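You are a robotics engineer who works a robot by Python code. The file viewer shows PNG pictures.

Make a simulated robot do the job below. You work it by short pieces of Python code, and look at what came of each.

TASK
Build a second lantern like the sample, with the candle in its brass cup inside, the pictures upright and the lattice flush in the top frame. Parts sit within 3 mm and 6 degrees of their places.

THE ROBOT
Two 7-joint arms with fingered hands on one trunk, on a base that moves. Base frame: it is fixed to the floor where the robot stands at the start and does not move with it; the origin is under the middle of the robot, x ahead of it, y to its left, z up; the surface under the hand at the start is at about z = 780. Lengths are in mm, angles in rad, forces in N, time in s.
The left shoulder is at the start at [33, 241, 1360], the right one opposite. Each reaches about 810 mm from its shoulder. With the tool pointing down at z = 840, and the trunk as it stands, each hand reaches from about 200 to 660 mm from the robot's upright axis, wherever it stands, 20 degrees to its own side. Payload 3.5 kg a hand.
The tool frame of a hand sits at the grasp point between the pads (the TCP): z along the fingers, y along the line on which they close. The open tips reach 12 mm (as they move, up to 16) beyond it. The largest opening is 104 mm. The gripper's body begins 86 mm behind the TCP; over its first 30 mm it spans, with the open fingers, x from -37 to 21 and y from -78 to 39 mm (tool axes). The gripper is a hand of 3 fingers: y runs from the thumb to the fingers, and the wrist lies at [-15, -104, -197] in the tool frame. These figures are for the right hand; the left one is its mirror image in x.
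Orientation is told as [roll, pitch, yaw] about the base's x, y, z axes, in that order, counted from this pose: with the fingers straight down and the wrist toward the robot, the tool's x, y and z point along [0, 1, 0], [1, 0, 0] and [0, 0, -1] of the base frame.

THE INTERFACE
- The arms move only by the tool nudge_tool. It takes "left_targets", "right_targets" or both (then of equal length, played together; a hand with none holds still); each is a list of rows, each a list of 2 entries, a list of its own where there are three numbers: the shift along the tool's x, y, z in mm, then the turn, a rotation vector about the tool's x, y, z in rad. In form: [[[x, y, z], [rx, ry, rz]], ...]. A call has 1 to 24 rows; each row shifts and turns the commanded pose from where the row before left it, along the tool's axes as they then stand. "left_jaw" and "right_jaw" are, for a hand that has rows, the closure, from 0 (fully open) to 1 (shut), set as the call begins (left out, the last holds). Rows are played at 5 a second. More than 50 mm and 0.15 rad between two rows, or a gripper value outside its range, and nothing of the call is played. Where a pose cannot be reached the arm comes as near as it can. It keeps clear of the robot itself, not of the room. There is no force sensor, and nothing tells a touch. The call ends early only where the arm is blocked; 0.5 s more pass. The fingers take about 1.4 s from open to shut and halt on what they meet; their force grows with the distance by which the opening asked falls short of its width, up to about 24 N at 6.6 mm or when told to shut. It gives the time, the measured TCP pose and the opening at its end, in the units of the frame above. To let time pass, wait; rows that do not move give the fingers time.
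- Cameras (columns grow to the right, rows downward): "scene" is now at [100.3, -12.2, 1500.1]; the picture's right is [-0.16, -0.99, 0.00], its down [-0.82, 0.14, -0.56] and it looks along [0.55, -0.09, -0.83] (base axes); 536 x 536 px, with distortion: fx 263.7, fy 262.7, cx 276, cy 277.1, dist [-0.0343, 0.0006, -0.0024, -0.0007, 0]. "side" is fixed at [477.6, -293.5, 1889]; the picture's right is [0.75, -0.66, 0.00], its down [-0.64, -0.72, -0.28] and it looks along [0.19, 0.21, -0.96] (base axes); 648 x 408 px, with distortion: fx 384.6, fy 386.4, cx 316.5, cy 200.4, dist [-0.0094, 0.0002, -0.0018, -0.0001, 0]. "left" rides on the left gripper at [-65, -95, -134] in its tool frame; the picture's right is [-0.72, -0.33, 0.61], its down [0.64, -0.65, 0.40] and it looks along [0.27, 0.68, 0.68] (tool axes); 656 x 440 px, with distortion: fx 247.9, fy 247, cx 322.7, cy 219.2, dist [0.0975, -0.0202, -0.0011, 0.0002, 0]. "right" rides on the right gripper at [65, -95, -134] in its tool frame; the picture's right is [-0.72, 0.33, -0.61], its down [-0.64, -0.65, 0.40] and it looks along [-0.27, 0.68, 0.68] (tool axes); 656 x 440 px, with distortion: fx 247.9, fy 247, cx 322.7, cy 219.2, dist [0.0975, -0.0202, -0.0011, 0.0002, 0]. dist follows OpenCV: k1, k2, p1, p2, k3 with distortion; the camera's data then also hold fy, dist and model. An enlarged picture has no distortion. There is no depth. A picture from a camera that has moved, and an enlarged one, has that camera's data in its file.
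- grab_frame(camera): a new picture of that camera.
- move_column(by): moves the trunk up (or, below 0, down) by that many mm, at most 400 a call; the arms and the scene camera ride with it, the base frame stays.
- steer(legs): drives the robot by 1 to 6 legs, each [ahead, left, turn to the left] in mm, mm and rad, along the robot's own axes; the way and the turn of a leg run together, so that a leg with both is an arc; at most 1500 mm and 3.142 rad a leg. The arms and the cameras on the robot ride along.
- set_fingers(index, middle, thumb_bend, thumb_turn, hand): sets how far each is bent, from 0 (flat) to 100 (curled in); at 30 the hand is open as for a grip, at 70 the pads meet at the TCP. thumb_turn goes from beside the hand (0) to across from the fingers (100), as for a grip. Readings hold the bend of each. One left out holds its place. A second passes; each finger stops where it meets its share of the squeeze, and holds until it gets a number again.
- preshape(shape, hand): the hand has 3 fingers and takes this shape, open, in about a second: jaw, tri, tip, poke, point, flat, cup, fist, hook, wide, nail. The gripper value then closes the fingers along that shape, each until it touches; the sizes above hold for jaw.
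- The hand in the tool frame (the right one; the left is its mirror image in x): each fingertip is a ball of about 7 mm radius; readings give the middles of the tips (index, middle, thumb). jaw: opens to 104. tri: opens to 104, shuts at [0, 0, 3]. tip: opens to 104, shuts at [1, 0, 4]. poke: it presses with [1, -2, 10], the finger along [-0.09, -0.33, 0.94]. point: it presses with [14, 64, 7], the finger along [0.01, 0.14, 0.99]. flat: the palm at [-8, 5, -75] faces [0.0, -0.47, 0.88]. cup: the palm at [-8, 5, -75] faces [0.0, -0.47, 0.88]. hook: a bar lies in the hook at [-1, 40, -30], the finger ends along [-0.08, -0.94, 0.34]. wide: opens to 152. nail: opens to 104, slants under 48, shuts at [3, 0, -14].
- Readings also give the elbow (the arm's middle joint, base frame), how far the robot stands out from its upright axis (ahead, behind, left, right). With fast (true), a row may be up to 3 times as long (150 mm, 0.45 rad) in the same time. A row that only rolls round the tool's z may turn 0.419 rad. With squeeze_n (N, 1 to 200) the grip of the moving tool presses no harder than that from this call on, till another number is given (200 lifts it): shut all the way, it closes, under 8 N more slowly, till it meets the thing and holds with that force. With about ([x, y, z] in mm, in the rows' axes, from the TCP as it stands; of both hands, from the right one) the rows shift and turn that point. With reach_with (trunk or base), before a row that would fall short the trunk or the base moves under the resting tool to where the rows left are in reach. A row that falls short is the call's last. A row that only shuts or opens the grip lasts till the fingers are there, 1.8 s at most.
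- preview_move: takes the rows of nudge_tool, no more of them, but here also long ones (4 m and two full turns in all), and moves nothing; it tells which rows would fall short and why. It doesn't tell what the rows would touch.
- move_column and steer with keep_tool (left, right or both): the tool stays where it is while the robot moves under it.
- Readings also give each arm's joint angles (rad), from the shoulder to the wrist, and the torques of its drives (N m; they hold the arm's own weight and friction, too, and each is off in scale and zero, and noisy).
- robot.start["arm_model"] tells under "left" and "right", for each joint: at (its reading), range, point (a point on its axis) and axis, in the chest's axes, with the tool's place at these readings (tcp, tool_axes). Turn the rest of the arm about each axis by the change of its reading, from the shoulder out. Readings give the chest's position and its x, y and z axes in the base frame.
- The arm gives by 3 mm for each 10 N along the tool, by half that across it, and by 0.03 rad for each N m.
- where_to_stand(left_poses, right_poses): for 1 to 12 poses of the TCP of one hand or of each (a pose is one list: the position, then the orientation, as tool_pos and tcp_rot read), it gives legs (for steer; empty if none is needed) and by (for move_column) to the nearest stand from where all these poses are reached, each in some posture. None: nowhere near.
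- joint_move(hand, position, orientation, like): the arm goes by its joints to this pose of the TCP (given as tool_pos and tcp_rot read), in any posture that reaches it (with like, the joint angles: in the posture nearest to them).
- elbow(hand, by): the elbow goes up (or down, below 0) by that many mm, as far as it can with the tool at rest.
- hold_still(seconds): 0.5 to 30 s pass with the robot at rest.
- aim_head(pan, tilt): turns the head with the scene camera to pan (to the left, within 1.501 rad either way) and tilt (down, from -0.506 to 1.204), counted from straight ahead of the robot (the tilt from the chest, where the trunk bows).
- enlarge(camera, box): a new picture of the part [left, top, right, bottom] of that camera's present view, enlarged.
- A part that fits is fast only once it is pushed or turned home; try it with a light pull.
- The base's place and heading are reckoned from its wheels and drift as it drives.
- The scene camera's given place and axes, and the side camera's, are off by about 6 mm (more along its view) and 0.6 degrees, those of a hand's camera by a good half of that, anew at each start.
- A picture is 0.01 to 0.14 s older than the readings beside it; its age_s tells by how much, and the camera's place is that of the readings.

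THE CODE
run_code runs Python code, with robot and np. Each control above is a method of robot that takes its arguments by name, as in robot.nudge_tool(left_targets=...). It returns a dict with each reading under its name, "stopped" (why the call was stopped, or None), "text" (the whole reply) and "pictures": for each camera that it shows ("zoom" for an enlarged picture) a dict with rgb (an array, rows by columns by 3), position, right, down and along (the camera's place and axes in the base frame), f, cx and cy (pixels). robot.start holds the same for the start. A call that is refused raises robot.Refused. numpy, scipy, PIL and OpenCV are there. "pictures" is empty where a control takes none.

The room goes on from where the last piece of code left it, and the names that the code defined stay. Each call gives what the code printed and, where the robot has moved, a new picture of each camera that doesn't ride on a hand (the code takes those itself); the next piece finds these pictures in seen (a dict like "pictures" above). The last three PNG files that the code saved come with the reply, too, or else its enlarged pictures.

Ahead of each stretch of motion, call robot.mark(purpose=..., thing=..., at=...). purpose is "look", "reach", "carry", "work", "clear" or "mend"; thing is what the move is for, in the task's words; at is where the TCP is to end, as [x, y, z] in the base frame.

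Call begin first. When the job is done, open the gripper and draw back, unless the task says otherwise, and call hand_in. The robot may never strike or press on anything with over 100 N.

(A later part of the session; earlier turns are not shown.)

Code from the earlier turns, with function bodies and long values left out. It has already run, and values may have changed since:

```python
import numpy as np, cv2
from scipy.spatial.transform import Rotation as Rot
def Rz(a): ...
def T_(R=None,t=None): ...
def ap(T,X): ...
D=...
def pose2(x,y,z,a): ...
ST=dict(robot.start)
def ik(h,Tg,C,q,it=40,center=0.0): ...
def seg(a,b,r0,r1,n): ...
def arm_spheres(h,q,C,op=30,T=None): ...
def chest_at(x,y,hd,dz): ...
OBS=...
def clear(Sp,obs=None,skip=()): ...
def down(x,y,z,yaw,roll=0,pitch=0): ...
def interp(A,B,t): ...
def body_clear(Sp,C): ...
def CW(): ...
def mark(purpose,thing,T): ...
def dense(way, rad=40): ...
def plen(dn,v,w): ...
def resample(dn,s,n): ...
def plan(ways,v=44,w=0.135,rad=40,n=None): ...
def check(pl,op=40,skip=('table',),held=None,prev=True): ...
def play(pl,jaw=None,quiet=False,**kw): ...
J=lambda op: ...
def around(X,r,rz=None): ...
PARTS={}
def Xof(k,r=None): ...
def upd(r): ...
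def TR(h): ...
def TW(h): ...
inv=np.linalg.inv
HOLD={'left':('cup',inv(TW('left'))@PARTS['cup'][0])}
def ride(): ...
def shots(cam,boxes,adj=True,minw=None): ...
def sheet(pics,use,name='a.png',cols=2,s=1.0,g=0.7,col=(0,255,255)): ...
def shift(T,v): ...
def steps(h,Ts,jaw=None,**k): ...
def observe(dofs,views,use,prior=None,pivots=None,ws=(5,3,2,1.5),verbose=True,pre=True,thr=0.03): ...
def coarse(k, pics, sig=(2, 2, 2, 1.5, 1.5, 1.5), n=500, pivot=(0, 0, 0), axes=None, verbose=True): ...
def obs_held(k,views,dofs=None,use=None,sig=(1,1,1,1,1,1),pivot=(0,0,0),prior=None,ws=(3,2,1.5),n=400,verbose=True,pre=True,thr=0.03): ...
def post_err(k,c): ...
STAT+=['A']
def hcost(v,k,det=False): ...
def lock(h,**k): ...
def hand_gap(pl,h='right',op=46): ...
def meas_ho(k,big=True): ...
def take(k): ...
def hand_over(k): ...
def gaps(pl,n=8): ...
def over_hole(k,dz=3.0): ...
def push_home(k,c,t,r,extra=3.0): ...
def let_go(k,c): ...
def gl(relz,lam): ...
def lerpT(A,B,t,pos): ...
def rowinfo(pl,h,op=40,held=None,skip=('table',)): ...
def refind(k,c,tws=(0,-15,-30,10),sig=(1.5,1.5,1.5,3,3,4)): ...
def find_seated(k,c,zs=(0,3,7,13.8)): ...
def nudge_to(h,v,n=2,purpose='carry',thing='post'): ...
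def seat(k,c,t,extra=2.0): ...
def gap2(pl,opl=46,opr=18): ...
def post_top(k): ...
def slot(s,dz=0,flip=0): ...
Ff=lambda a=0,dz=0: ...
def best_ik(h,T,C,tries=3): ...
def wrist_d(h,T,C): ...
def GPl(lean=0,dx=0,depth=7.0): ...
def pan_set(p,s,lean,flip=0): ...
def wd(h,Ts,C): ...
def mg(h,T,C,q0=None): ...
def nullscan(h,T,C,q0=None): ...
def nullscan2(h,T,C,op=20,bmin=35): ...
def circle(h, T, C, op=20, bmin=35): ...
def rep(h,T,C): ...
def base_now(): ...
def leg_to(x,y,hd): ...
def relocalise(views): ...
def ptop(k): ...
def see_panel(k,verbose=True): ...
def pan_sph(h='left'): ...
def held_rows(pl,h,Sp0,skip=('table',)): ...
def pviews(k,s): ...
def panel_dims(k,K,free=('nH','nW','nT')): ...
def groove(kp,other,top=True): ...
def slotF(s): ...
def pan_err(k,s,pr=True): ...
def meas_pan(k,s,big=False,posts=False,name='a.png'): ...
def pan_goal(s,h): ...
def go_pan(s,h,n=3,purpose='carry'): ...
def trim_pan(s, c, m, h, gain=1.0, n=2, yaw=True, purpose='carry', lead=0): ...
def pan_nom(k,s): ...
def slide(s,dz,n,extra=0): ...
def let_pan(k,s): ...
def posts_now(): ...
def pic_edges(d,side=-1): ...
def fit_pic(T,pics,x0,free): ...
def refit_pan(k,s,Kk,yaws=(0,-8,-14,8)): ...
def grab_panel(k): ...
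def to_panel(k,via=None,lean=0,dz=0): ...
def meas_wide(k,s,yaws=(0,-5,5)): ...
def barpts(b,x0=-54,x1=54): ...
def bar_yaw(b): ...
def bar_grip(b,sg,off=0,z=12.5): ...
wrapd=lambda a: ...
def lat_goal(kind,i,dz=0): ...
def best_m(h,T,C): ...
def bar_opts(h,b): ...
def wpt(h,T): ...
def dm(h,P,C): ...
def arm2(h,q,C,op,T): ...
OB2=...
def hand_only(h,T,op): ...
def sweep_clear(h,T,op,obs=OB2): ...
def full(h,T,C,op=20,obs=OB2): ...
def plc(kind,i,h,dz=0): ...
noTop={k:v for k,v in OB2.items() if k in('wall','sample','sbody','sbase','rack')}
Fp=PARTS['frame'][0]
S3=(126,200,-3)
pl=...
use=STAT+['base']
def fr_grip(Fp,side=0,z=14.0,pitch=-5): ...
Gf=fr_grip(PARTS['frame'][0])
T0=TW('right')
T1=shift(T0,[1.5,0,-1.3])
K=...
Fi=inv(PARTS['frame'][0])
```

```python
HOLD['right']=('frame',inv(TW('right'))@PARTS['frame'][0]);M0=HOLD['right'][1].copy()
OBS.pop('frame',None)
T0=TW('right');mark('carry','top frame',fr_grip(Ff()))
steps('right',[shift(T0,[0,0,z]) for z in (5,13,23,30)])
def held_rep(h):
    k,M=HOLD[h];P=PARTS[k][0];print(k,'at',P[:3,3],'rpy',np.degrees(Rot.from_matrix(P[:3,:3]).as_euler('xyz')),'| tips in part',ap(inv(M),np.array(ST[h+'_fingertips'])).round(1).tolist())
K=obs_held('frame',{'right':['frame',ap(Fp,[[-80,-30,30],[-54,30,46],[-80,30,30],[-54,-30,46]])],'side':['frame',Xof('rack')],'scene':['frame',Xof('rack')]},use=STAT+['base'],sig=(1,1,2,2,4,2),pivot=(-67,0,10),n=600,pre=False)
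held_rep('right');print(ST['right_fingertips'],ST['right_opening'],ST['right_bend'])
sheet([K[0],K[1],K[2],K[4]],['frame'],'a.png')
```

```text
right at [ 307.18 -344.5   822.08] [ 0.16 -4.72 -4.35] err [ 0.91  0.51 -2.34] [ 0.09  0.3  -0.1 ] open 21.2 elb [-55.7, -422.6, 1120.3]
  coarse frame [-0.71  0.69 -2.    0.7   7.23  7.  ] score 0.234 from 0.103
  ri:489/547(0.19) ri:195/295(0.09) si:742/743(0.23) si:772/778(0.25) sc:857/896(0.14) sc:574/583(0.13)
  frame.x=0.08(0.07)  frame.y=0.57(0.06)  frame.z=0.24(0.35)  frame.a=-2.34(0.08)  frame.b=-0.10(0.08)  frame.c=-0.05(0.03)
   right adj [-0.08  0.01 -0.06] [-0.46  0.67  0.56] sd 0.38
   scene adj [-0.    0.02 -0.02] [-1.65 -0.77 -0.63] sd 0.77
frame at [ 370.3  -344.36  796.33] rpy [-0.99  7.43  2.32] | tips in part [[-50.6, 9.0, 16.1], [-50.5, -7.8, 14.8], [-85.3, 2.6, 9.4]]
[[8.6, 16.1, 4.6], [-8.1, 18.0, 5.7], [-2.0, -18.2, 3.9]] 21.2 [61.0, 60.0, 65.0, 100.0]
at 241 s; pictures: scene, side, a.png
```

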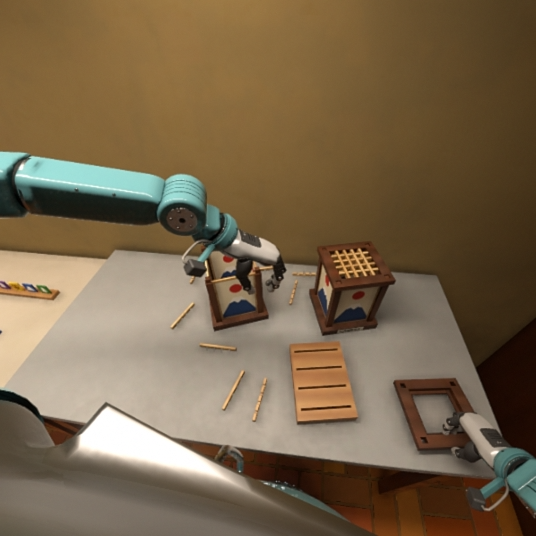

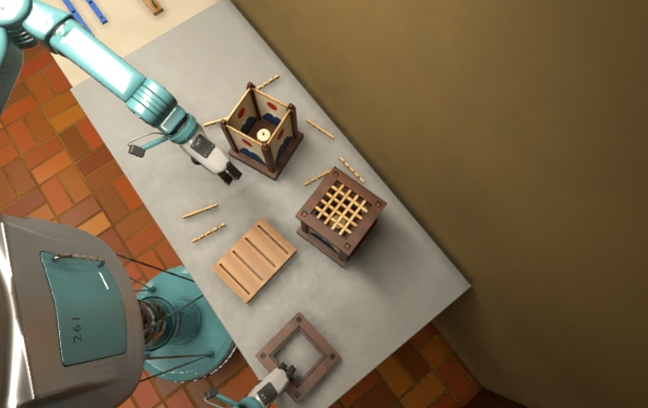

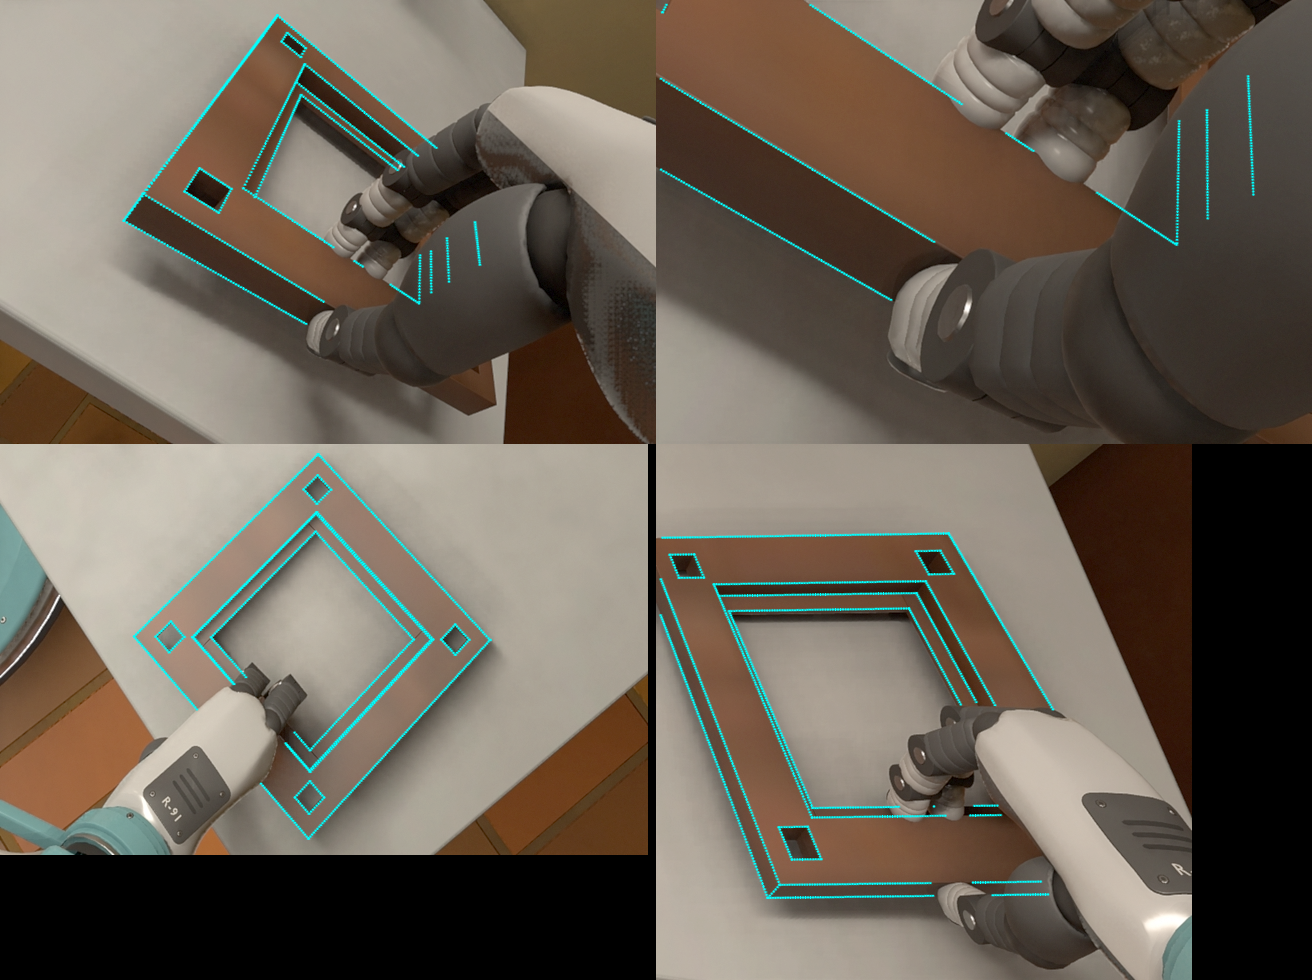

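```python
print(PARTS['rack'][0][:3,3],bar_yaw('rack'),OB2['rack'])
def fr2(Fp,h,z=14.0,pitch=-2):
    return Fp@(down(-67.3,-33,z,0,0,pitch) if h=='right' else down(33,67.3,z,-90,0,pitch))
b=base_now();bx,by,bh=b[0,3],b[1,3],np.degrees(np.arctan2(b[1,0],b[0,0]))
for fx,fy,fa in [(372,-345,2),(372,-290,2),(372,-290,-12),(372,-290,15),(350,-260,2)]:
  Fq=pose2(fx,fy,D['zt'],fa)
  for hd,dz in [(bh,-50),(bh,-130),(bh,-200),(-40,-50)]:
    C=chest_at(bx,by,hd,dz)
    print((fx,fy,fa),round(hd),dz,'L',full('left',fr2(Fq,'left'),C,op=40)[1],'| R',full('right',fr2(Fq,'right'),C,op=40)[1])
for dz in (-50,-130,-200):
    C=chest_at(*S3,dz);print('place',dz,'L',full('left',fr2(Ff(),'left'),C,obs=noTop)[1],'| R',full('right',fr2(Ff(),'right'),C,obs=noTop)[1])
```

```text
[447.19 -69.35 778.94] 5.191329798784704 (array([[  1.  ,  -0.09,   0.  , 447.19],
       [  0.09,   1.  ,   0.  , -69.35],
       [  0.  ,   0.  ,   1.  , 778.94],
       [  0.  ,   0.  ,   0.  ,   1.  ]]), (np.float64(-100.30982856103488), np.float64(100.30982856103488), np.float64(-70.22956367787236), np.float64(70.22956367787236), 0, np.float64(29.788047599642027)))
(372, -345, 2) -20 -50 L d572 | R m0.76(j4) b133 c216(rack,9) d416 ez1157
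(372, -345, 2) -20 -130 L m0.32(j2) b79 c75(rack,27) d514 ez1060 | R m0.43(j4) b124 c216(rack,9) d342 ez1136
(372, -345, 2) -20 -200 L m0.38(j2) b111 c75(rack,27) d471 ez1003 | R m0.18(j4) b111 c216(rack,9) d282 ez1128
(372, -345, 2) -40 -50 L m0.65(j2) b99 c75(rack,27) d508 ez1108 | R m1.04(j4) b158 c216(rack,9) d468 ez1118
(372, -290, 2) -20 -50 L m0.37(j2) b78 c26(rack,27) d533 ez1123 | R m0.65(j4) b85 c161(rack,9) d393 ez1139
(372, -290, 2) -20 -130 L m0.52(j2) b96 c26(rack,27) d472 ez1049 | R m0.31(j4) b75 c161(rack,9) d315 ez1103
(372, -290, 2) -20 -200 L m0.55(j2) b103 c26(rack,27) d426 ez991 | R m0.06(j4) b60 c161(rack,9) d250 ez1089
(372, -290, 2) -40 -50 L m0.83(j2) b106 c26(rack,27) d471 ez1103 | R m0.91(j4) b124 c161(rack,9) d445 ez1101
(372, -290, -12) -20 -50 L m0.26(j2) b66 c36(rack,27) d563 ez1130 | R m0.58(j4) b63 c153(rack,11) d376 ez1123
(372, -290, -12) -20 -130 L m0.47(j2) b102 c36(rack,27) d503 ez1067 | R m0.23(j4) b51 c153(rack,11) d295 ez1079
(372, -290, -12) -20 -200 L m0.53(j2) b119 c36(rack,27) d458 ez1007 | R d227
(372, -290, -12) -40 -50 L m0.80(j2) b131 c36(rack,27) d498 ez1132 | R m0.81(j4) b90 c153(rack,11) d426 ez1084
(372, -290, 15) -20 -50 L m0.41(j2) b68 c21(rack,27) d514 ez1099 | R m0.76(j4) b119 c166(rack,9) d416 ez1153
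(372, -290, 15) -20 -130 L m0.52(j2) b80 c21(rack,27) d452 ez1032 | R m0.42(j4) b110 c166(rack,9) d341 ez1116
(372, -290, 15) -20 -200 L m0.53(j2) b73 c21(rack,27) d405 ez979 | R m0.17(j4) b97 c166(rack,9) d280 ez1103
(372, -290, 15) -40 -50 L m0.81(j2) b81 c21(rack,27) d455 ez1088 | R m1.05(j4) b150 c166(rack,9) d470 ez1123
(350, -260, 2) -20 -50 L m0.51(j2) b76 c0(rack,30) d504 ez1111 | R m0.57(j4) b48 c134(rack,9) d374 ez1135
(350, -260, 2) -20 -130 L m0.61(j2) b91 c0(rack,30) d441 ez1038 | R m0.23(j4) b38 c134(rack,9) d293 ez1092
(350, -260, 2) -20 -200 L m0.63(j2) b73 c0(rack,30) d392 ez982 | R d225
(350, -260, 2) -40 -50 L m0.90(j2) b92 c0(rack,30) d445 ez1097 | R m0.79(j4) b89 c134(rack,9) d422 ez1095
place -50 L m0.81(j2) b163 c185(wall,18) d521 ez1200 | R m0.72(j6) b133 c177(sample,45) d420 ez1151
place -130 L m0.82(j6) b183 c185(wall,18) d484 ez1142 | R m0.49(j6) b138 c135(sample,46) d381 ez1098
place -200 L m0.67(j6) b190 c185(wall,18) d461 ez1093 | R m0.49(j6) b129 c123(sample,50) d360 ez1089
at 241 s; pictures: none, as the robot has not moved
```

```python
T0=TW('right');Fn=PARTS['frame'][0]
T1=T_(Rz(np.radians(4))@T0[:3,:3],T0[:3,3]+[0,42,-2]);T2=shift(T1,[0,3,0]);T2[2,3]=794.2
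mark('mend','top frame',T2)
steps('right',[interp(T0,T1,0.3),interp(T0,T1,0.7),T1,interp(T1,T2,0.4),interp(T1,T2,0.8),T2])
ride();P=PARTS['frame'][0];c=ap(P,[-67,0,8]);a=bar_yaw('frame')
HOLD.clear();PARTS['frame'][0]=pose2(c[0]+67*np.cos(np.radians(a)),c[1]+67*np.sin(np.radians(a)),D['zt'],a)
K=shots('side',[Xof('frame')]);coarse('frame',K,sig=(2,2,0,0,0,3),pivot=(-67,0,0))
K=observe({'frame':'xyzabc'},{'right':['frame'],'side':['frame'],'scene':['frame','rack']},STAT+['base','frame'],prior={'frame':2},pre=False)
P=PARTS['frame'][0];print(P[:3,3],np.degrees(Rot.from_matrix(P[:3,:3]).as_euler('xyz')));print(ap(inv(P)@TW('right'),np.array(ST['right_fingertips'])))
sheet(K[:2],['frame'],'a.png')
```

```text
right at [ 308.06 -300.81  796.67] [-0.13 -5.12 -0.57] err [ 3.25 -1.45  2.47] [-0.21 -0.56 -0.16] open 21.0 elb [-51.7, -398.2, 1096.6]
  coarse frame [-1.78  1.3   0.    0.    0.   -0.82] score 0.283 from 0.225
  ri:509/568(0.09) si:778/780(0.41) sc:902/929(0.19) sc:576/583(0.17)
  frame.x=-0.39(0.07)  frame.y=-0.64(0.06)  frame.z=0.10(0.31)  frame.a=0.09(0.09)  frame.b=0.10(0.10)  frame.c=-0.04(0.04)
   right adj [-0.08 -0.04  0.03] [-1.02 -0.07 -1.44] sd 0.44
   scene adj [ 0.06 -0.02 -0.05] [-1.24  0.07 -0.36] sd 0.84
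[ 372.87 -296.68  779.04] [0.1  0.09 5.27]
[[-49.46   9.57  12.22]
 [-49.23  -6.34  12.1 ]
 [-85.44   1.73  10.88]]
at 242 s; pictures: scene, side, a.png
```

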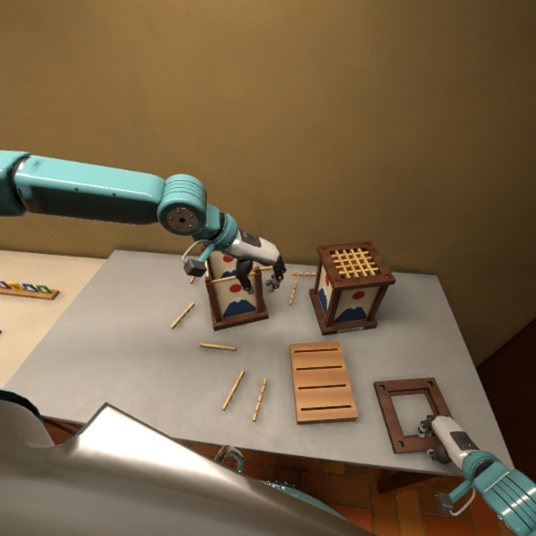

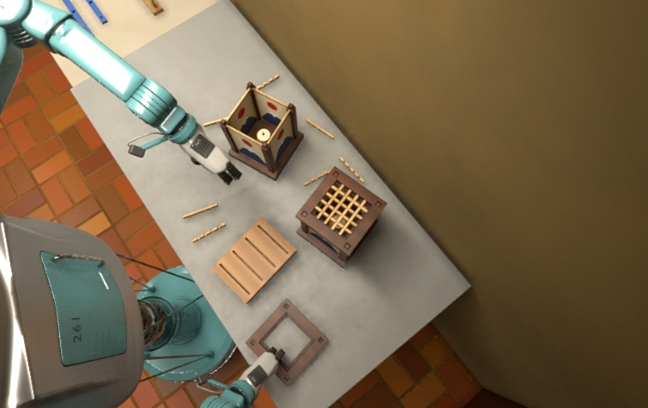

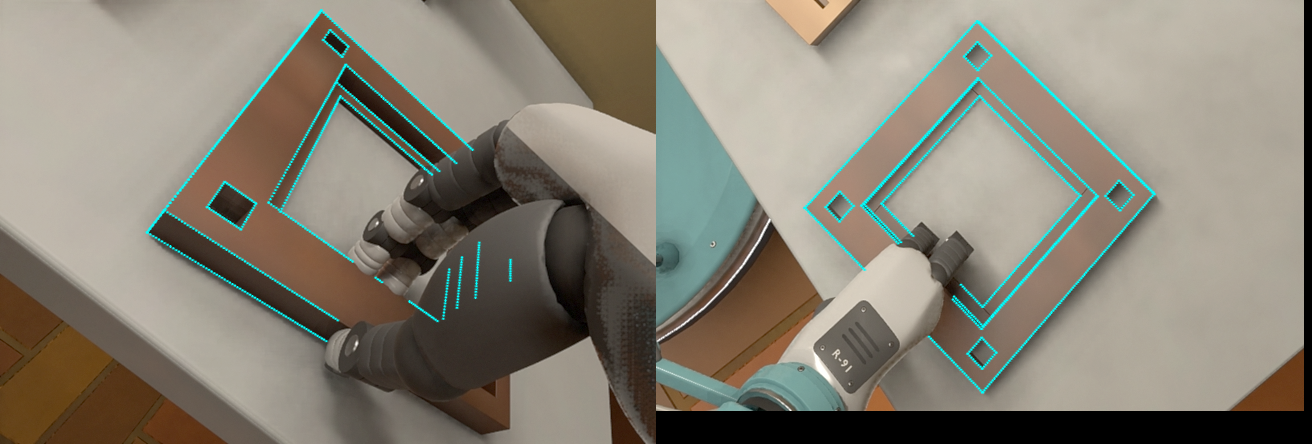

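```python
P=PARTS['frame'][0];PARTS['frame'][0]=pose2(P[0,3],P[1,3],D['zt'],bar_yaw('frame'));Fp=PARTS['frame'][0]
def fr2(Fp,h,z=14.9,pitch=-4):
    return Fp@(down(-67.3,-32,z,0,0,pitch) if h=='right' else down(32,67.3,z,-90,0,pitch))
GR_,GL_=fr2(Fp,'right'),fr2(Fp,'left')
Rs=shift(T2,[0.5,0.5,0.7])   # where the free right hand stands
pl=plan({'left':[shift(GL_,[15,60,170]),shift(GL_,[0,0,70]),shift(GL_,[0,0,32])]},rad=60)
n=len(pl['left'])-1
a=shift(Rs,[0,0,5]);b_=shift(GR_,[0,0,5])
pl['right']=[Rs]*3+[interp(Rs,a,0.5),a]+[interp(a,b_,(1-np.cos(np.pi*s))/2) for s in np.linspace(0,1,n-3)[1:]]
print(n,len(pl['right'])-1)
check(pl,op=42);gap2(pl,42,42);rowinfo(pl,'left',op=42)
print('body',[round(body_clear(arm_spheres('left',ik('left',T,CW(),ST['left_joint angles'])[0],CW(),42,T),CW())) for T in pl['left'][1::2]])
```

```text
12 12
left 12 rows; clear (45.5, 'rack', 32, 11) held - ikerr 0.0 margin 0.39 elbow z 1149 [ 1.08 -0.01 -1.87  1.12  0.86 -0.42  0.42]
right 12 rows; clear (136.8, 'rack', 10, 0) held - ikerr 0.0 margin 0.63 elbow z 1097 [ 0.15  0.97 -0.87  1.79  0.31 -0.47  0.6 ]
every row is in reach
gaps [418, 400, 365, 323, 281, 241, 204, 167, 133, 106, 83, 68, 65]
0 [ 515.   61. 1058.] m 0.42 [ 1.82  1.03 -2.01  2.09  1.39 -0.65  0.21] (138.9, 'postNR', 24) 
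1 [ 501.   31. 1046.] m 0.43 [ 1.76  0.94 -1.98  2.09  1.28 -0.63  0.33] (122.6, 'sample', 22) 
2 [ 486.   -4. 1031.] m 0.45 [ 1.68  0.83 -1.94  2.06  1.16 -0.63  0.44] (105.0, 'sample', 23) 
3 [ 470.  -39. 1017.] m 0.49 [ 1.61  0.72 -1.91  2.02  1.06 -0.64  0.53] (101.2, 'sample', 23) 
4 [ 455.  -74. 1002.] m 0.55 [ 1.54  0.61 -1.88  1.97  0.99 -0.65  0.59] (112.7, 'sample', 23) 
5 [ 439. -109.  988.] m 0.62 [ 1.48  0.49 -1.85  1.89  0.94 -0.66  0.61] (133.5, 'sample', 22) 
6 [ 425. -143.  971.] m 0.72 [ 1.42  0.38 -1.83  1.79  0.9  -0.66  0.62] (150.0, 'rack', 33) 
7 [ 413. -173.  945.] m 0.67 [ 1.35  0.27 -1.83  1.67  0.86 -0.63  0.6 ] (124.6, 'rack', 33) 
8 [ 406. -197.  913.] m 0.58 [ 1.27  0.17 -1.83  1.52  0.83 -0.59  0.57] (95.4, 'rack', 33) 
9 [ 401. -217.  877.] m 0.48 [ 1.19  0.08 -1.85  1.35  0.82 -0.53  0.53] (70.1, 'rack', 33) 
10 [ 399. -227.  844.] m 0.41 [ 1.12  0.01 -1.86  1.2   0.84 -0.46  0.47] (54.4, 'rack', 33) 
11 [ 399. -227.  826.] m 0.39 [ 1.08 -0.01 -1.87  1.12  0.86 -0.42  0.42] (45.5, 'rack', 32) 
body [135, 122, 121, 121, 126, 103]
at 242 s; pictures: scene, side
```

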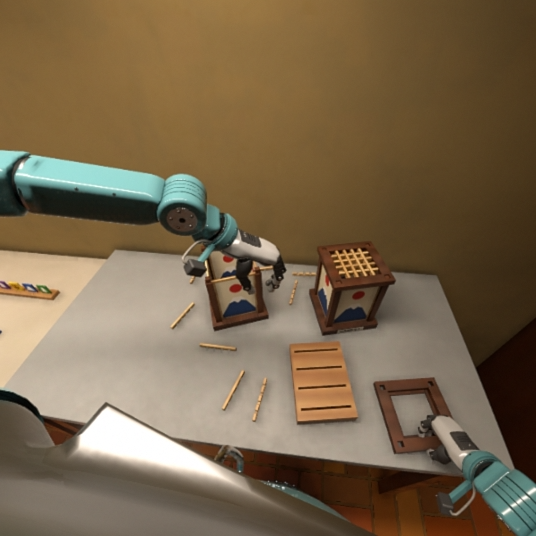

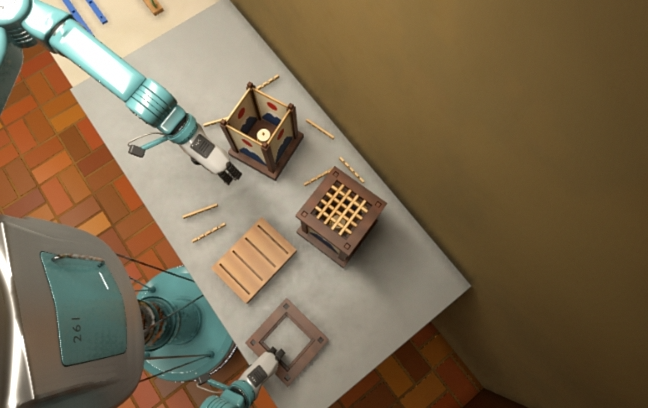

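```python
mark('reach','top frame',GL_)
play(pl,jaw={'left':J(42),'right':J(42)})
def frbox(h,Fp=None):
    Fp=PARTS['frame'][0] if Fp is None else Fp
    return ap(Fp,[[-82,-60,0],[-45,0,20],[-82,0,0],[-45,-60,20]] if h=='right' else [[0,45,0],[60,82,20],[0,82,0],[60,45,20]])
K=shots('side',[Xof('frame')]);coarse('frame',K,sig=(2,2,0,0,0,2),pivot=(-67,0,0))
K=observe({'frame':'xyc'},{'right':['frame',frbox('right')],'left':['frame',frbox('left')],'side':['frame']},STAT+['base','frame'],prior={'frame':2})
Fp=PARTS['frame'][0];print(Fp[:3,3],bar_yaw('frame'))
for h in('left','right'): print(h,TW(h)[:3,3],TR(h)[:3,3],fr2(Fp,h)[:3,3],ap(inv(Fp)@TW(h),np.array(ST[h+'_fingertips'])).round(1).tolist())
sheet(K,['frame'],'a.png')
```

```text
left at [ 397.44 -227.15  825.88] [ -0.33  -3.91 -84.74] err [-1.12 -0.43  0.04] [ 0.06  0.33 -0.03] open 39.2 elb [408.2, 128.3, 1169.4]
right at [ 311.92 -335.82  798.48] [-0.24 -4.49  5.28] err [ 3.13 -1.1  -0.36] [-0.2  -0.51 -0.01] open 41.9 elb [-35.8, -433.9, 1124.2]
  coarse frame [ 0.04  0.92  0.    0.    0.   -0.  ] score 0.285 from 0.277
  ri:649/688(0.13) ri:357/417(0.16) le:710/734(0.14) le:460/527(0.35) si:614/618(0.39)
  frame.x=-0.23(0.07)  frame.y=-0.64(0.07)  frame.c=-0.10(0.06)
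   right adj [-0.05  0.05 -0.14] [-0.7   1.5   0.02] sd 0.31
   left adj [ 0.   -0.1   0.01] [1.65 0.57 0.41] sd 0.33
[ 372.6  -296.4   778.94] 5.162341086424074
left [ 395.82 -226.26  826.28] [ 397.44 -227.15  825.88] [ 398.42 -226.49  793.84] [[23.6, 39.3, 45.6], [40.5, 39.4, 45.3], [29.6, 96.6, 42.1]]
right [ 309.39 -335.58  797.86] [ 311.92 -335.82  798.48] [ 308.45 -334.32  793.84] [[-38.2, -27.1, 17.1], [-38.0, -43.6, 16.7], [-96.2, -33.8, 13.9]]
at 245 s; pictures: scene, side, a.png
```

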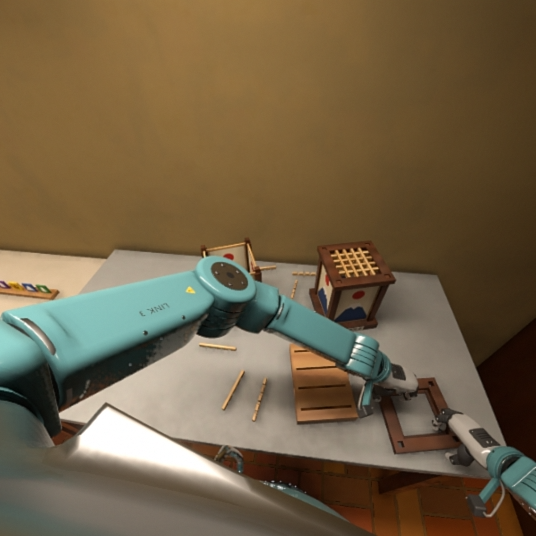

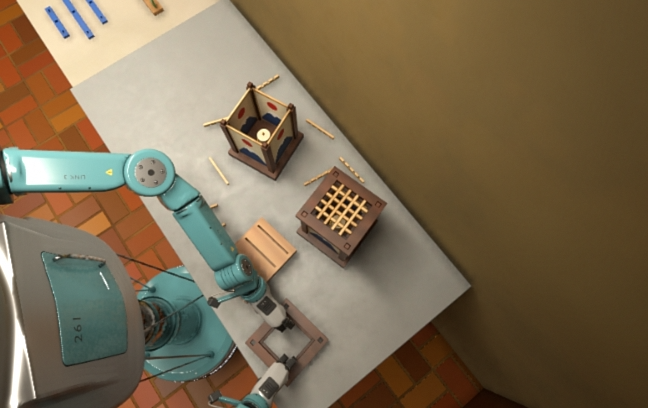

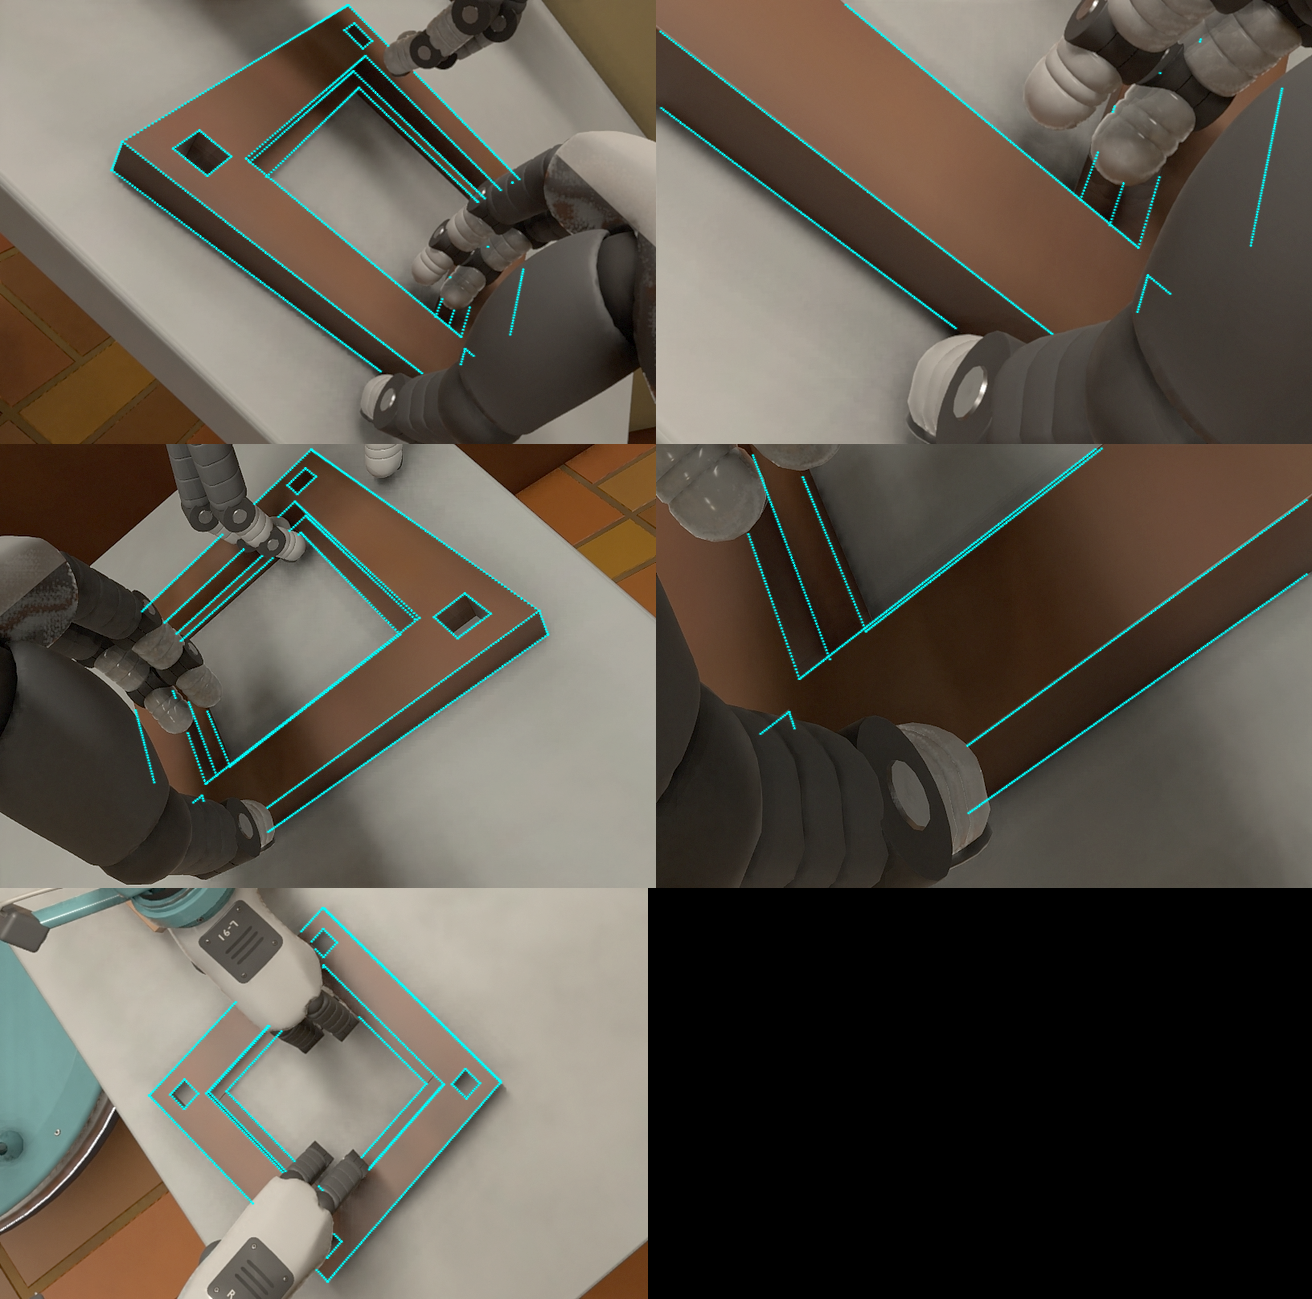

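```python
Gs={h:fr2(Fp,h) for h in('left','right')}
mark('reach','top frame',Gs['left'])
pl={h:[TW(h)]+[interp(TW(h),Gs[h],s) for s in (0.4,0.8,1.0)] for h in Gs}
play(pl,jaw={'left':J(37),'right':J(37)},squeeze_n=13)
K=observe({'frame':'xyc'},{'right':['frame',frbox('right')],'left':['frame',frbox('left')],'side':['frame']},STAT+['base','frame'],prior={'frame':0.3})
Fp=PARTS['frame'][0];print(Fp[:3,3],bar_yaw('frame'))
for h in('left','right'): print(h,TW(h)[:3,3],TR(h)[:3,3],fr2(Fp,h)[:3,3],ap(inv(Fp)@TW(h),np.array(ST[h+'_fingertips'])).round(1).tolist())
```

```text
left at [ 400.65 -225.57  793.78] [  0.13  -4.25 -84.68] err [ 2.24  0.92 -0.06] [-0.24 -0.16  0.17] open 36.7 elb [389.0, 133.9, 1132.2]
right at [ 310.42 -335.82  793.68] [-0.19 -3.97  5.16] err [ 1.97 -1.5  -0.16] [-0.19  0.01 -0.01] open 36.0 elb [-36.0, -430.7, 1119.2]
  ri:614/659(0.15) ri:329/413(0.13) le:608/648(0.16) le:332/373(0.34) si:609/616(0.43)
  frame.x=-0.01(0.07)  frame.y=-0.02(0.07)  frame.c=-0.01(0.06)
   right adj [ 0.06  0.02 -0.04] [-1.2   1.17 -0.8 ] sd 0.31
   left adj [-0.04  0.08  0.02] [ 1.22 -0.18 -0.05] sd 0.30
[ 372.59 -296.42  778.94] 5.154034902578685
left [ 398.64 -225.28  793.91] [ 400.65 -225.57  793.78] [ 398.41 -226.51  793.84] [[26.4, 42.2, 13.2], [43.8, 42.8, 13.3], [31.8, 94.8, 9.3]]
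right [ 308.69 -334.08  793.57] [ 310.42 -335.82  793.68] [ 308.43 -334.33  793.84] [[-40.9, -25.5, 11.3], [-40.9, -42.7, 13.4], [-92.5, -31.0, 10.3]]
at 246 s; pictures: scene, side, 2042_zoom.png, 2043_zoom.png, 2045_zoom.png
```

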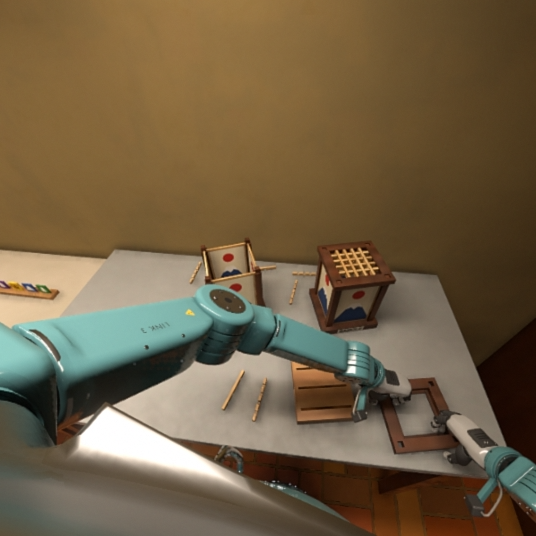

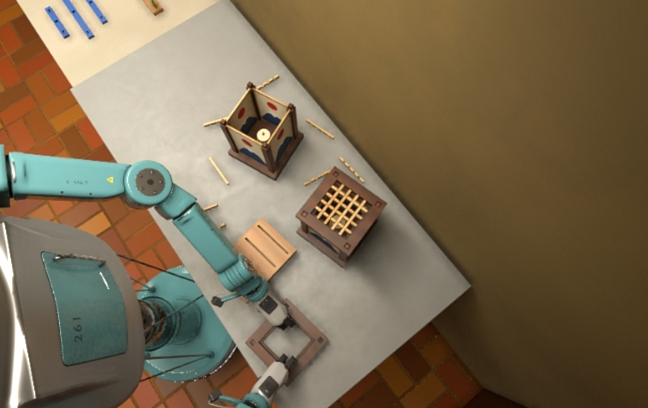

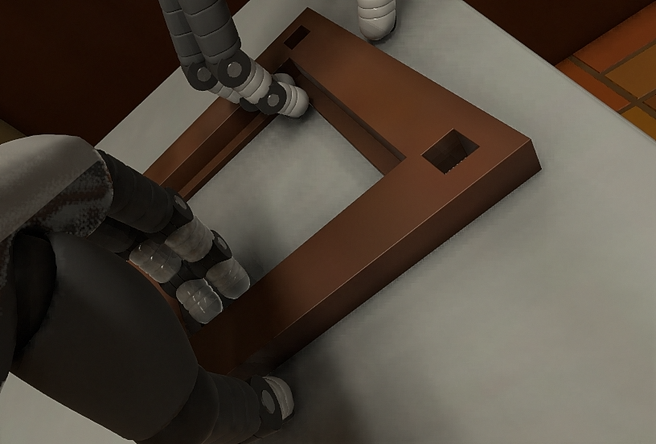

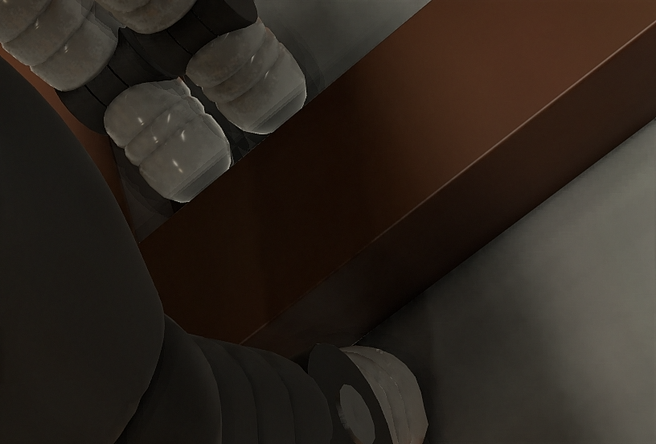

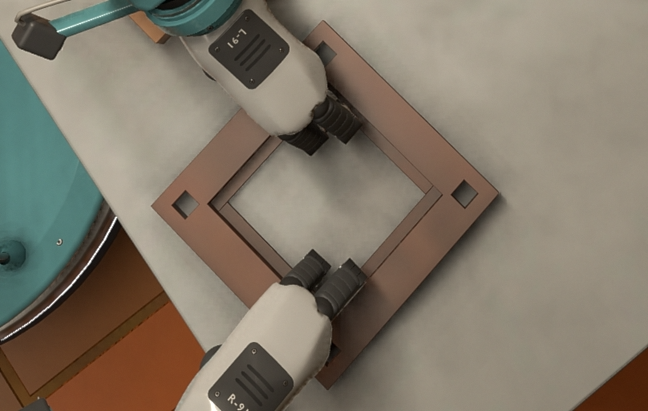

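```python
lock('right',index=63.5,middle=63.5,thumb_bend=63.5)
lock('left',index=63.5,middle=63.5,thumb_bend=63.5)
def both(Ds,**k):
    # Ds: list of world transforms (from the present state) applied to both hands
    pl={h:[TW(h)]+[Dm@TW(h) for Dm in Ds] for h in('left','right')};F0=PARTS['frame'][0].copy()
    r=play(pl,**k);PARTS['frame'][0]=Ds[-1]@F0;return r
def fr_obs(views,sig=(1,1,1,1,1,1),use=None,n=400,dofs=None,prior=None,pre=False):
    K=obs_held('frame',views,use=use or STAT+['base'],sig=sig,pivot=(0,0,8),n=n,pre=pre,dofs=dofs,prior=prior)
    P=PARTS['frame'][0];print('frame',P[:3,3],np.degrees(Rot.from_matrix(P[:3,:3]).as_euler('xyz')))
    for h in('left','right'): print(' ',h,ap(inv(P)@TW(h),np.array(ST[h+'_fingertips'])).round(1).tolist(),ST[h+'_bend'],ST[h+'_opening'])
    return K
mark('carry','top frame',fr2(Ff(),'right'))
both([T_(None,[0,0,z]) for z in (4,11,19,25)])
K=fr_obs({'right':['frame',frbox('right')],'left':['frame',frbox('left')],'side':['frame','rack'],'scene':['frame','sample']},sig=(1,1,2,2,2,1))
sheet(K[:5],['frame'],'a.png')
```

```text
right [[6.8, 16.9, 4.3], [-10.5, 18.3, 5.4], [1.4, -21.0, 4.0]] [63.0, 60.0, 63.0, 100.0] 22.6 t 247.5
left [[-6.0, 16.1, 4.5], [12.3, 21.5, 4.9], [-1.3, -20.0, 2.6]] [61.0, 58.0, 62.0, 100.0] 22.6 t 248.7
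left at [ 401.24 -227.97  817.48] [  0.08  -4.25 -84.68] err [ 0.59 -0.7  -1.9 ] [0.46 0.04 0.  ] open 22.7 elb [394.7, 143.7, 1133.1]
right at [ 310.32 -334.61  818.68] [-0.13 -3.86  5.16] err [-0.31 -0.69 -2.8 ] [0.13 0.47 0.01] open 22.8 elb [-39.4, -439.7, 1136.4]
  coarse frame [-0.42  0.85 -2.85  1.9   3.69  0.22] score 0.253 from 0.181
  ri:553/593(0.19) ri:263/310(0.09) le:572/600(0.20) le:261/323(0.17) si:584/592(0.30) si:494/500(0.28) sc:751/797(0.17) sc:1212/1220(0.14)
  frame.x=-0.20(0.06)  frame.y=-0.25(0.06)  frame.z=-0.92(0.25)  frame.a=1.00(0.07)  frame.b=-0.63(0.08)  frame.c=-0.06(0.04)
   right adj [-0.07 -0.06 -0.06] [-0.19  1.06 -0.5 ] sd 0.42
   left adj [-0.13  0.04  0.02] [-0.02 -0.79  0.36] sd 0.40
   scene adj [ 0.   -0.02 -0.04] [-1.16 -0.37 -0.1 ] sd 0.34
frame [ 371.44 -295.51  800.19] [2.85 2.97 5.43]
  left [[25.3, 49.6, 13.3], [45.2, 44.3, 15.3], [32.7, 86.2, 10.5]] [62.0, 58.0, 62.0, 100.0] 22.7
  right [[-49.3, -26.4, 14.7], [-48.8, -43.8, 14.5], [-86.7, -32.4, 11.0]] [62.0, 61.0, 63.0, 100.0] 22.8
at 250 s; pictures: scene, side, a.png
```

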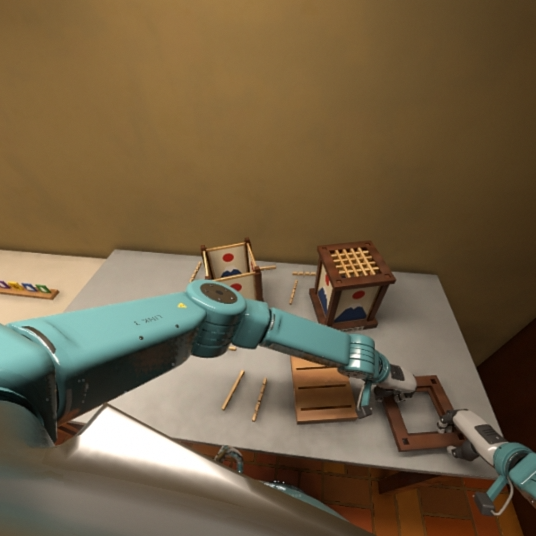

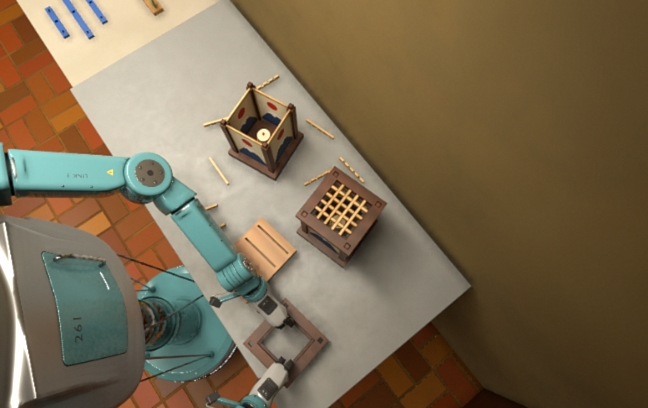

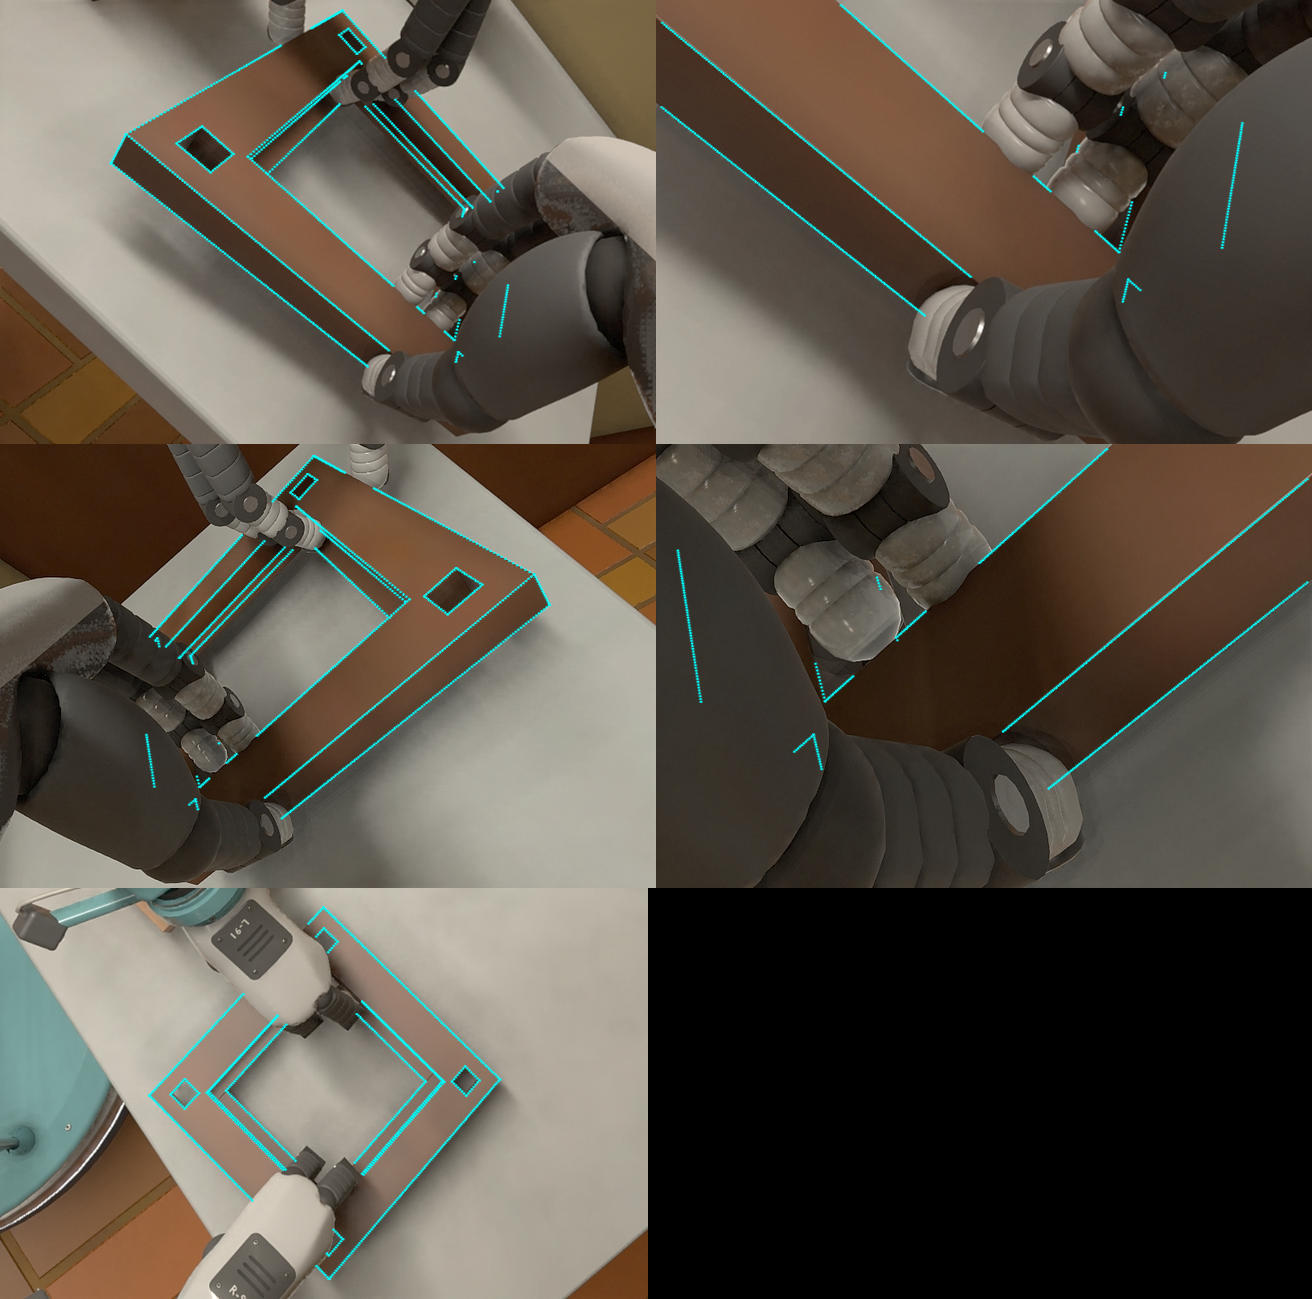

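```python
upd(robot.hold_still(seconds=3))
K=fr_obs({'right':['frame',frbox('right')],'left':['frame',frbox('left')],'side':['frame','rack'],'scene':['frame','sample']},sig=(1,1,1,1,1,1))
Z1=shots('left',[ap(PARTS['frame'][0],[[-85,-50,0],[-30,-20,40]])],adj=False,minw=60)+shots('right',[ap(PARTS['frame'][0],[[20,30,0],[55,88,40]])],adj=False,minw=60)
sheet(Z1,None,'a.png',g=0.55)
```

```text
coarse frame [ 0.24  0.37  0.22 -0.3   0.67 -0.27] score 0.269 from 0.240
  ri:556/597(0.19) ri:267/315(0.09) le:574/604(0.20) le:267/326(0.15) si:582/592(0.29) si:493/499(0.28) sc:756/800(0.18) sc:1209/1220(0.14)
  frame.x=-0.42(0.06)  frame.y=-0.37(0.06)  frame.z=-0.68(0.25)  frame.a=0.44(0.07)  frame.b=-0.61(0.08)  frame.c=0.20(0.04)
   right adj [-0.08 -0.08 -0.05] [ 0.    1.09 -0.72] sd 0.42
   left adj [-0.14  0.05  0.02] [-0.03 -0.66  0.28] sd 0.40
   scene adj [ 0.01 -0.02 -0.04] [-1.2  -0.39 -0.35] sd 0.34
frame [ 371.23 -295.49  799.73] [2.91 3.   5.41]
  left [[25.4, 49.6, 13.3], [45.3, 44.4, 15.3], [32.8, 86.2, 10.5]] [62.0, 58.0, 62.0, 100.0] 22.7
  right [[-49.4, -26.5, 14.8], [-48.9, -43.9, 14.6], [-86.8, -32.5, 11.1]] [62.0, 61.0, 63.0, 100.0] 22.8
at 253 s; pictures: scene, side, a.png
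```

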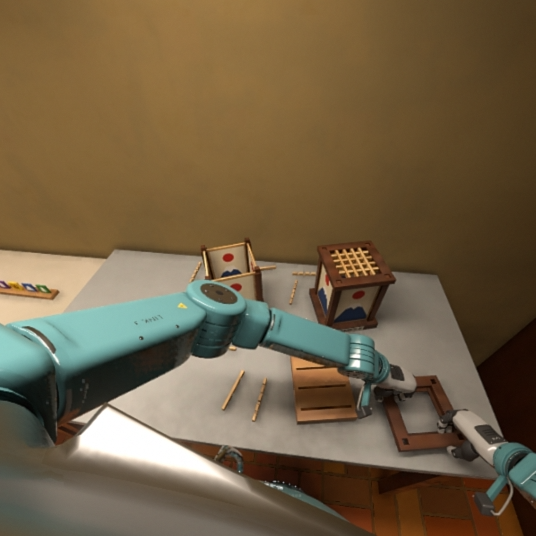

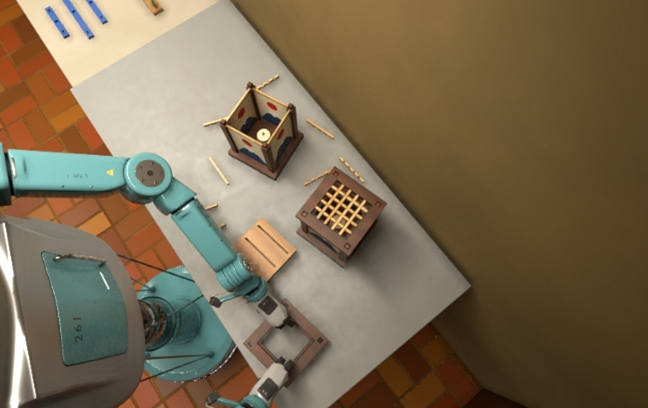

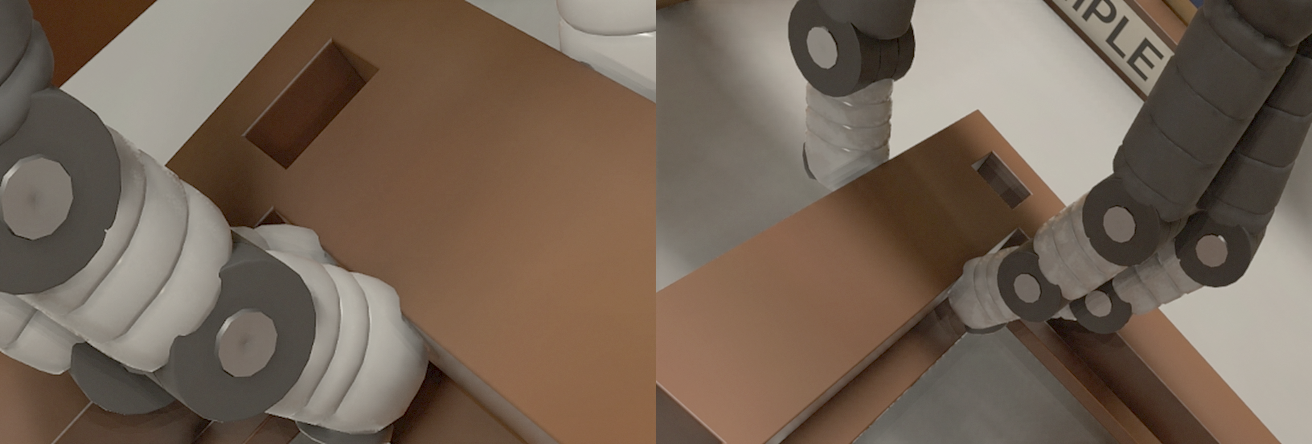

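```python
def fpath(ways,v=26,w=0.06,rad=60,n=None):
    F0=PARTS['frame'][0];dn=dense([F0]+list(ways),rad);s=plen(dn,v,w)
    n=n or max(1,int(np.ceil(s[-1]+(1.4 if s[-1]>3 else 0))))
    return [F@inv(F0) for F in resample(dn,s,n)]
def frame_sph():
    c=[(-67,-67),(67,-67),(67,67),(-67,67),(-67,-67)]
    return np.concatenate([seg((*a,8),(*b,8),17,17,9) for a,b in zip(c,c[1:])])
F0=PARTS['frame'][0]
Fc=base_now()@pose2(450,0,1030,22)
Ds=fpath([pose2(F0[0,3]+5,F0[1,3]+5,930,5),Fc])
pl={h:[TW(h)]+[Dm@TW(h) for Dm in Ds] for h in('left','right')}
check(pl,op=24)
Sp=frame_sph();o=[]
for Dm in Ds:
    X=Sp.copy();X[:,:3]=ap(Dm@F0,Sp[:,:3]);o.append('%d:%s'%clear(X,skip=('table',))[:2])
print(o);print(Fc[:3,3]);print(leg_to(*S3))
```

```text
left 15 rows; clear (52.8, 'rack', 31, 0) held - ikerr 0.0 margin 0.42 elbow z 1136 [ 1.38  0.77 -1.52  1.9   1.36 -0.74 -0.08]
right 15 rows; clear (167.8, 'sample', 13, 14) held - ikerr 0.0 margin 0.12 elbow z 1094 [ 0.71  0.44 -0.95  2.3   0.29 -1.69  0.78]
every row is in reach
['64:rack', '69:rack', '80:rack', '96:rack', '112:rack', '125:rack', '132:sample', '118:sample', '103:sample', '87:sample', '73:sample', '62:sample', '54:sample', '51:sample', '50:sample']
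[ 476.59 -115.05 1029.79]
[38.16544385579991, 172.31903025453306, 0.29856193411112675]
at 253 s; pictures: scene, side
```

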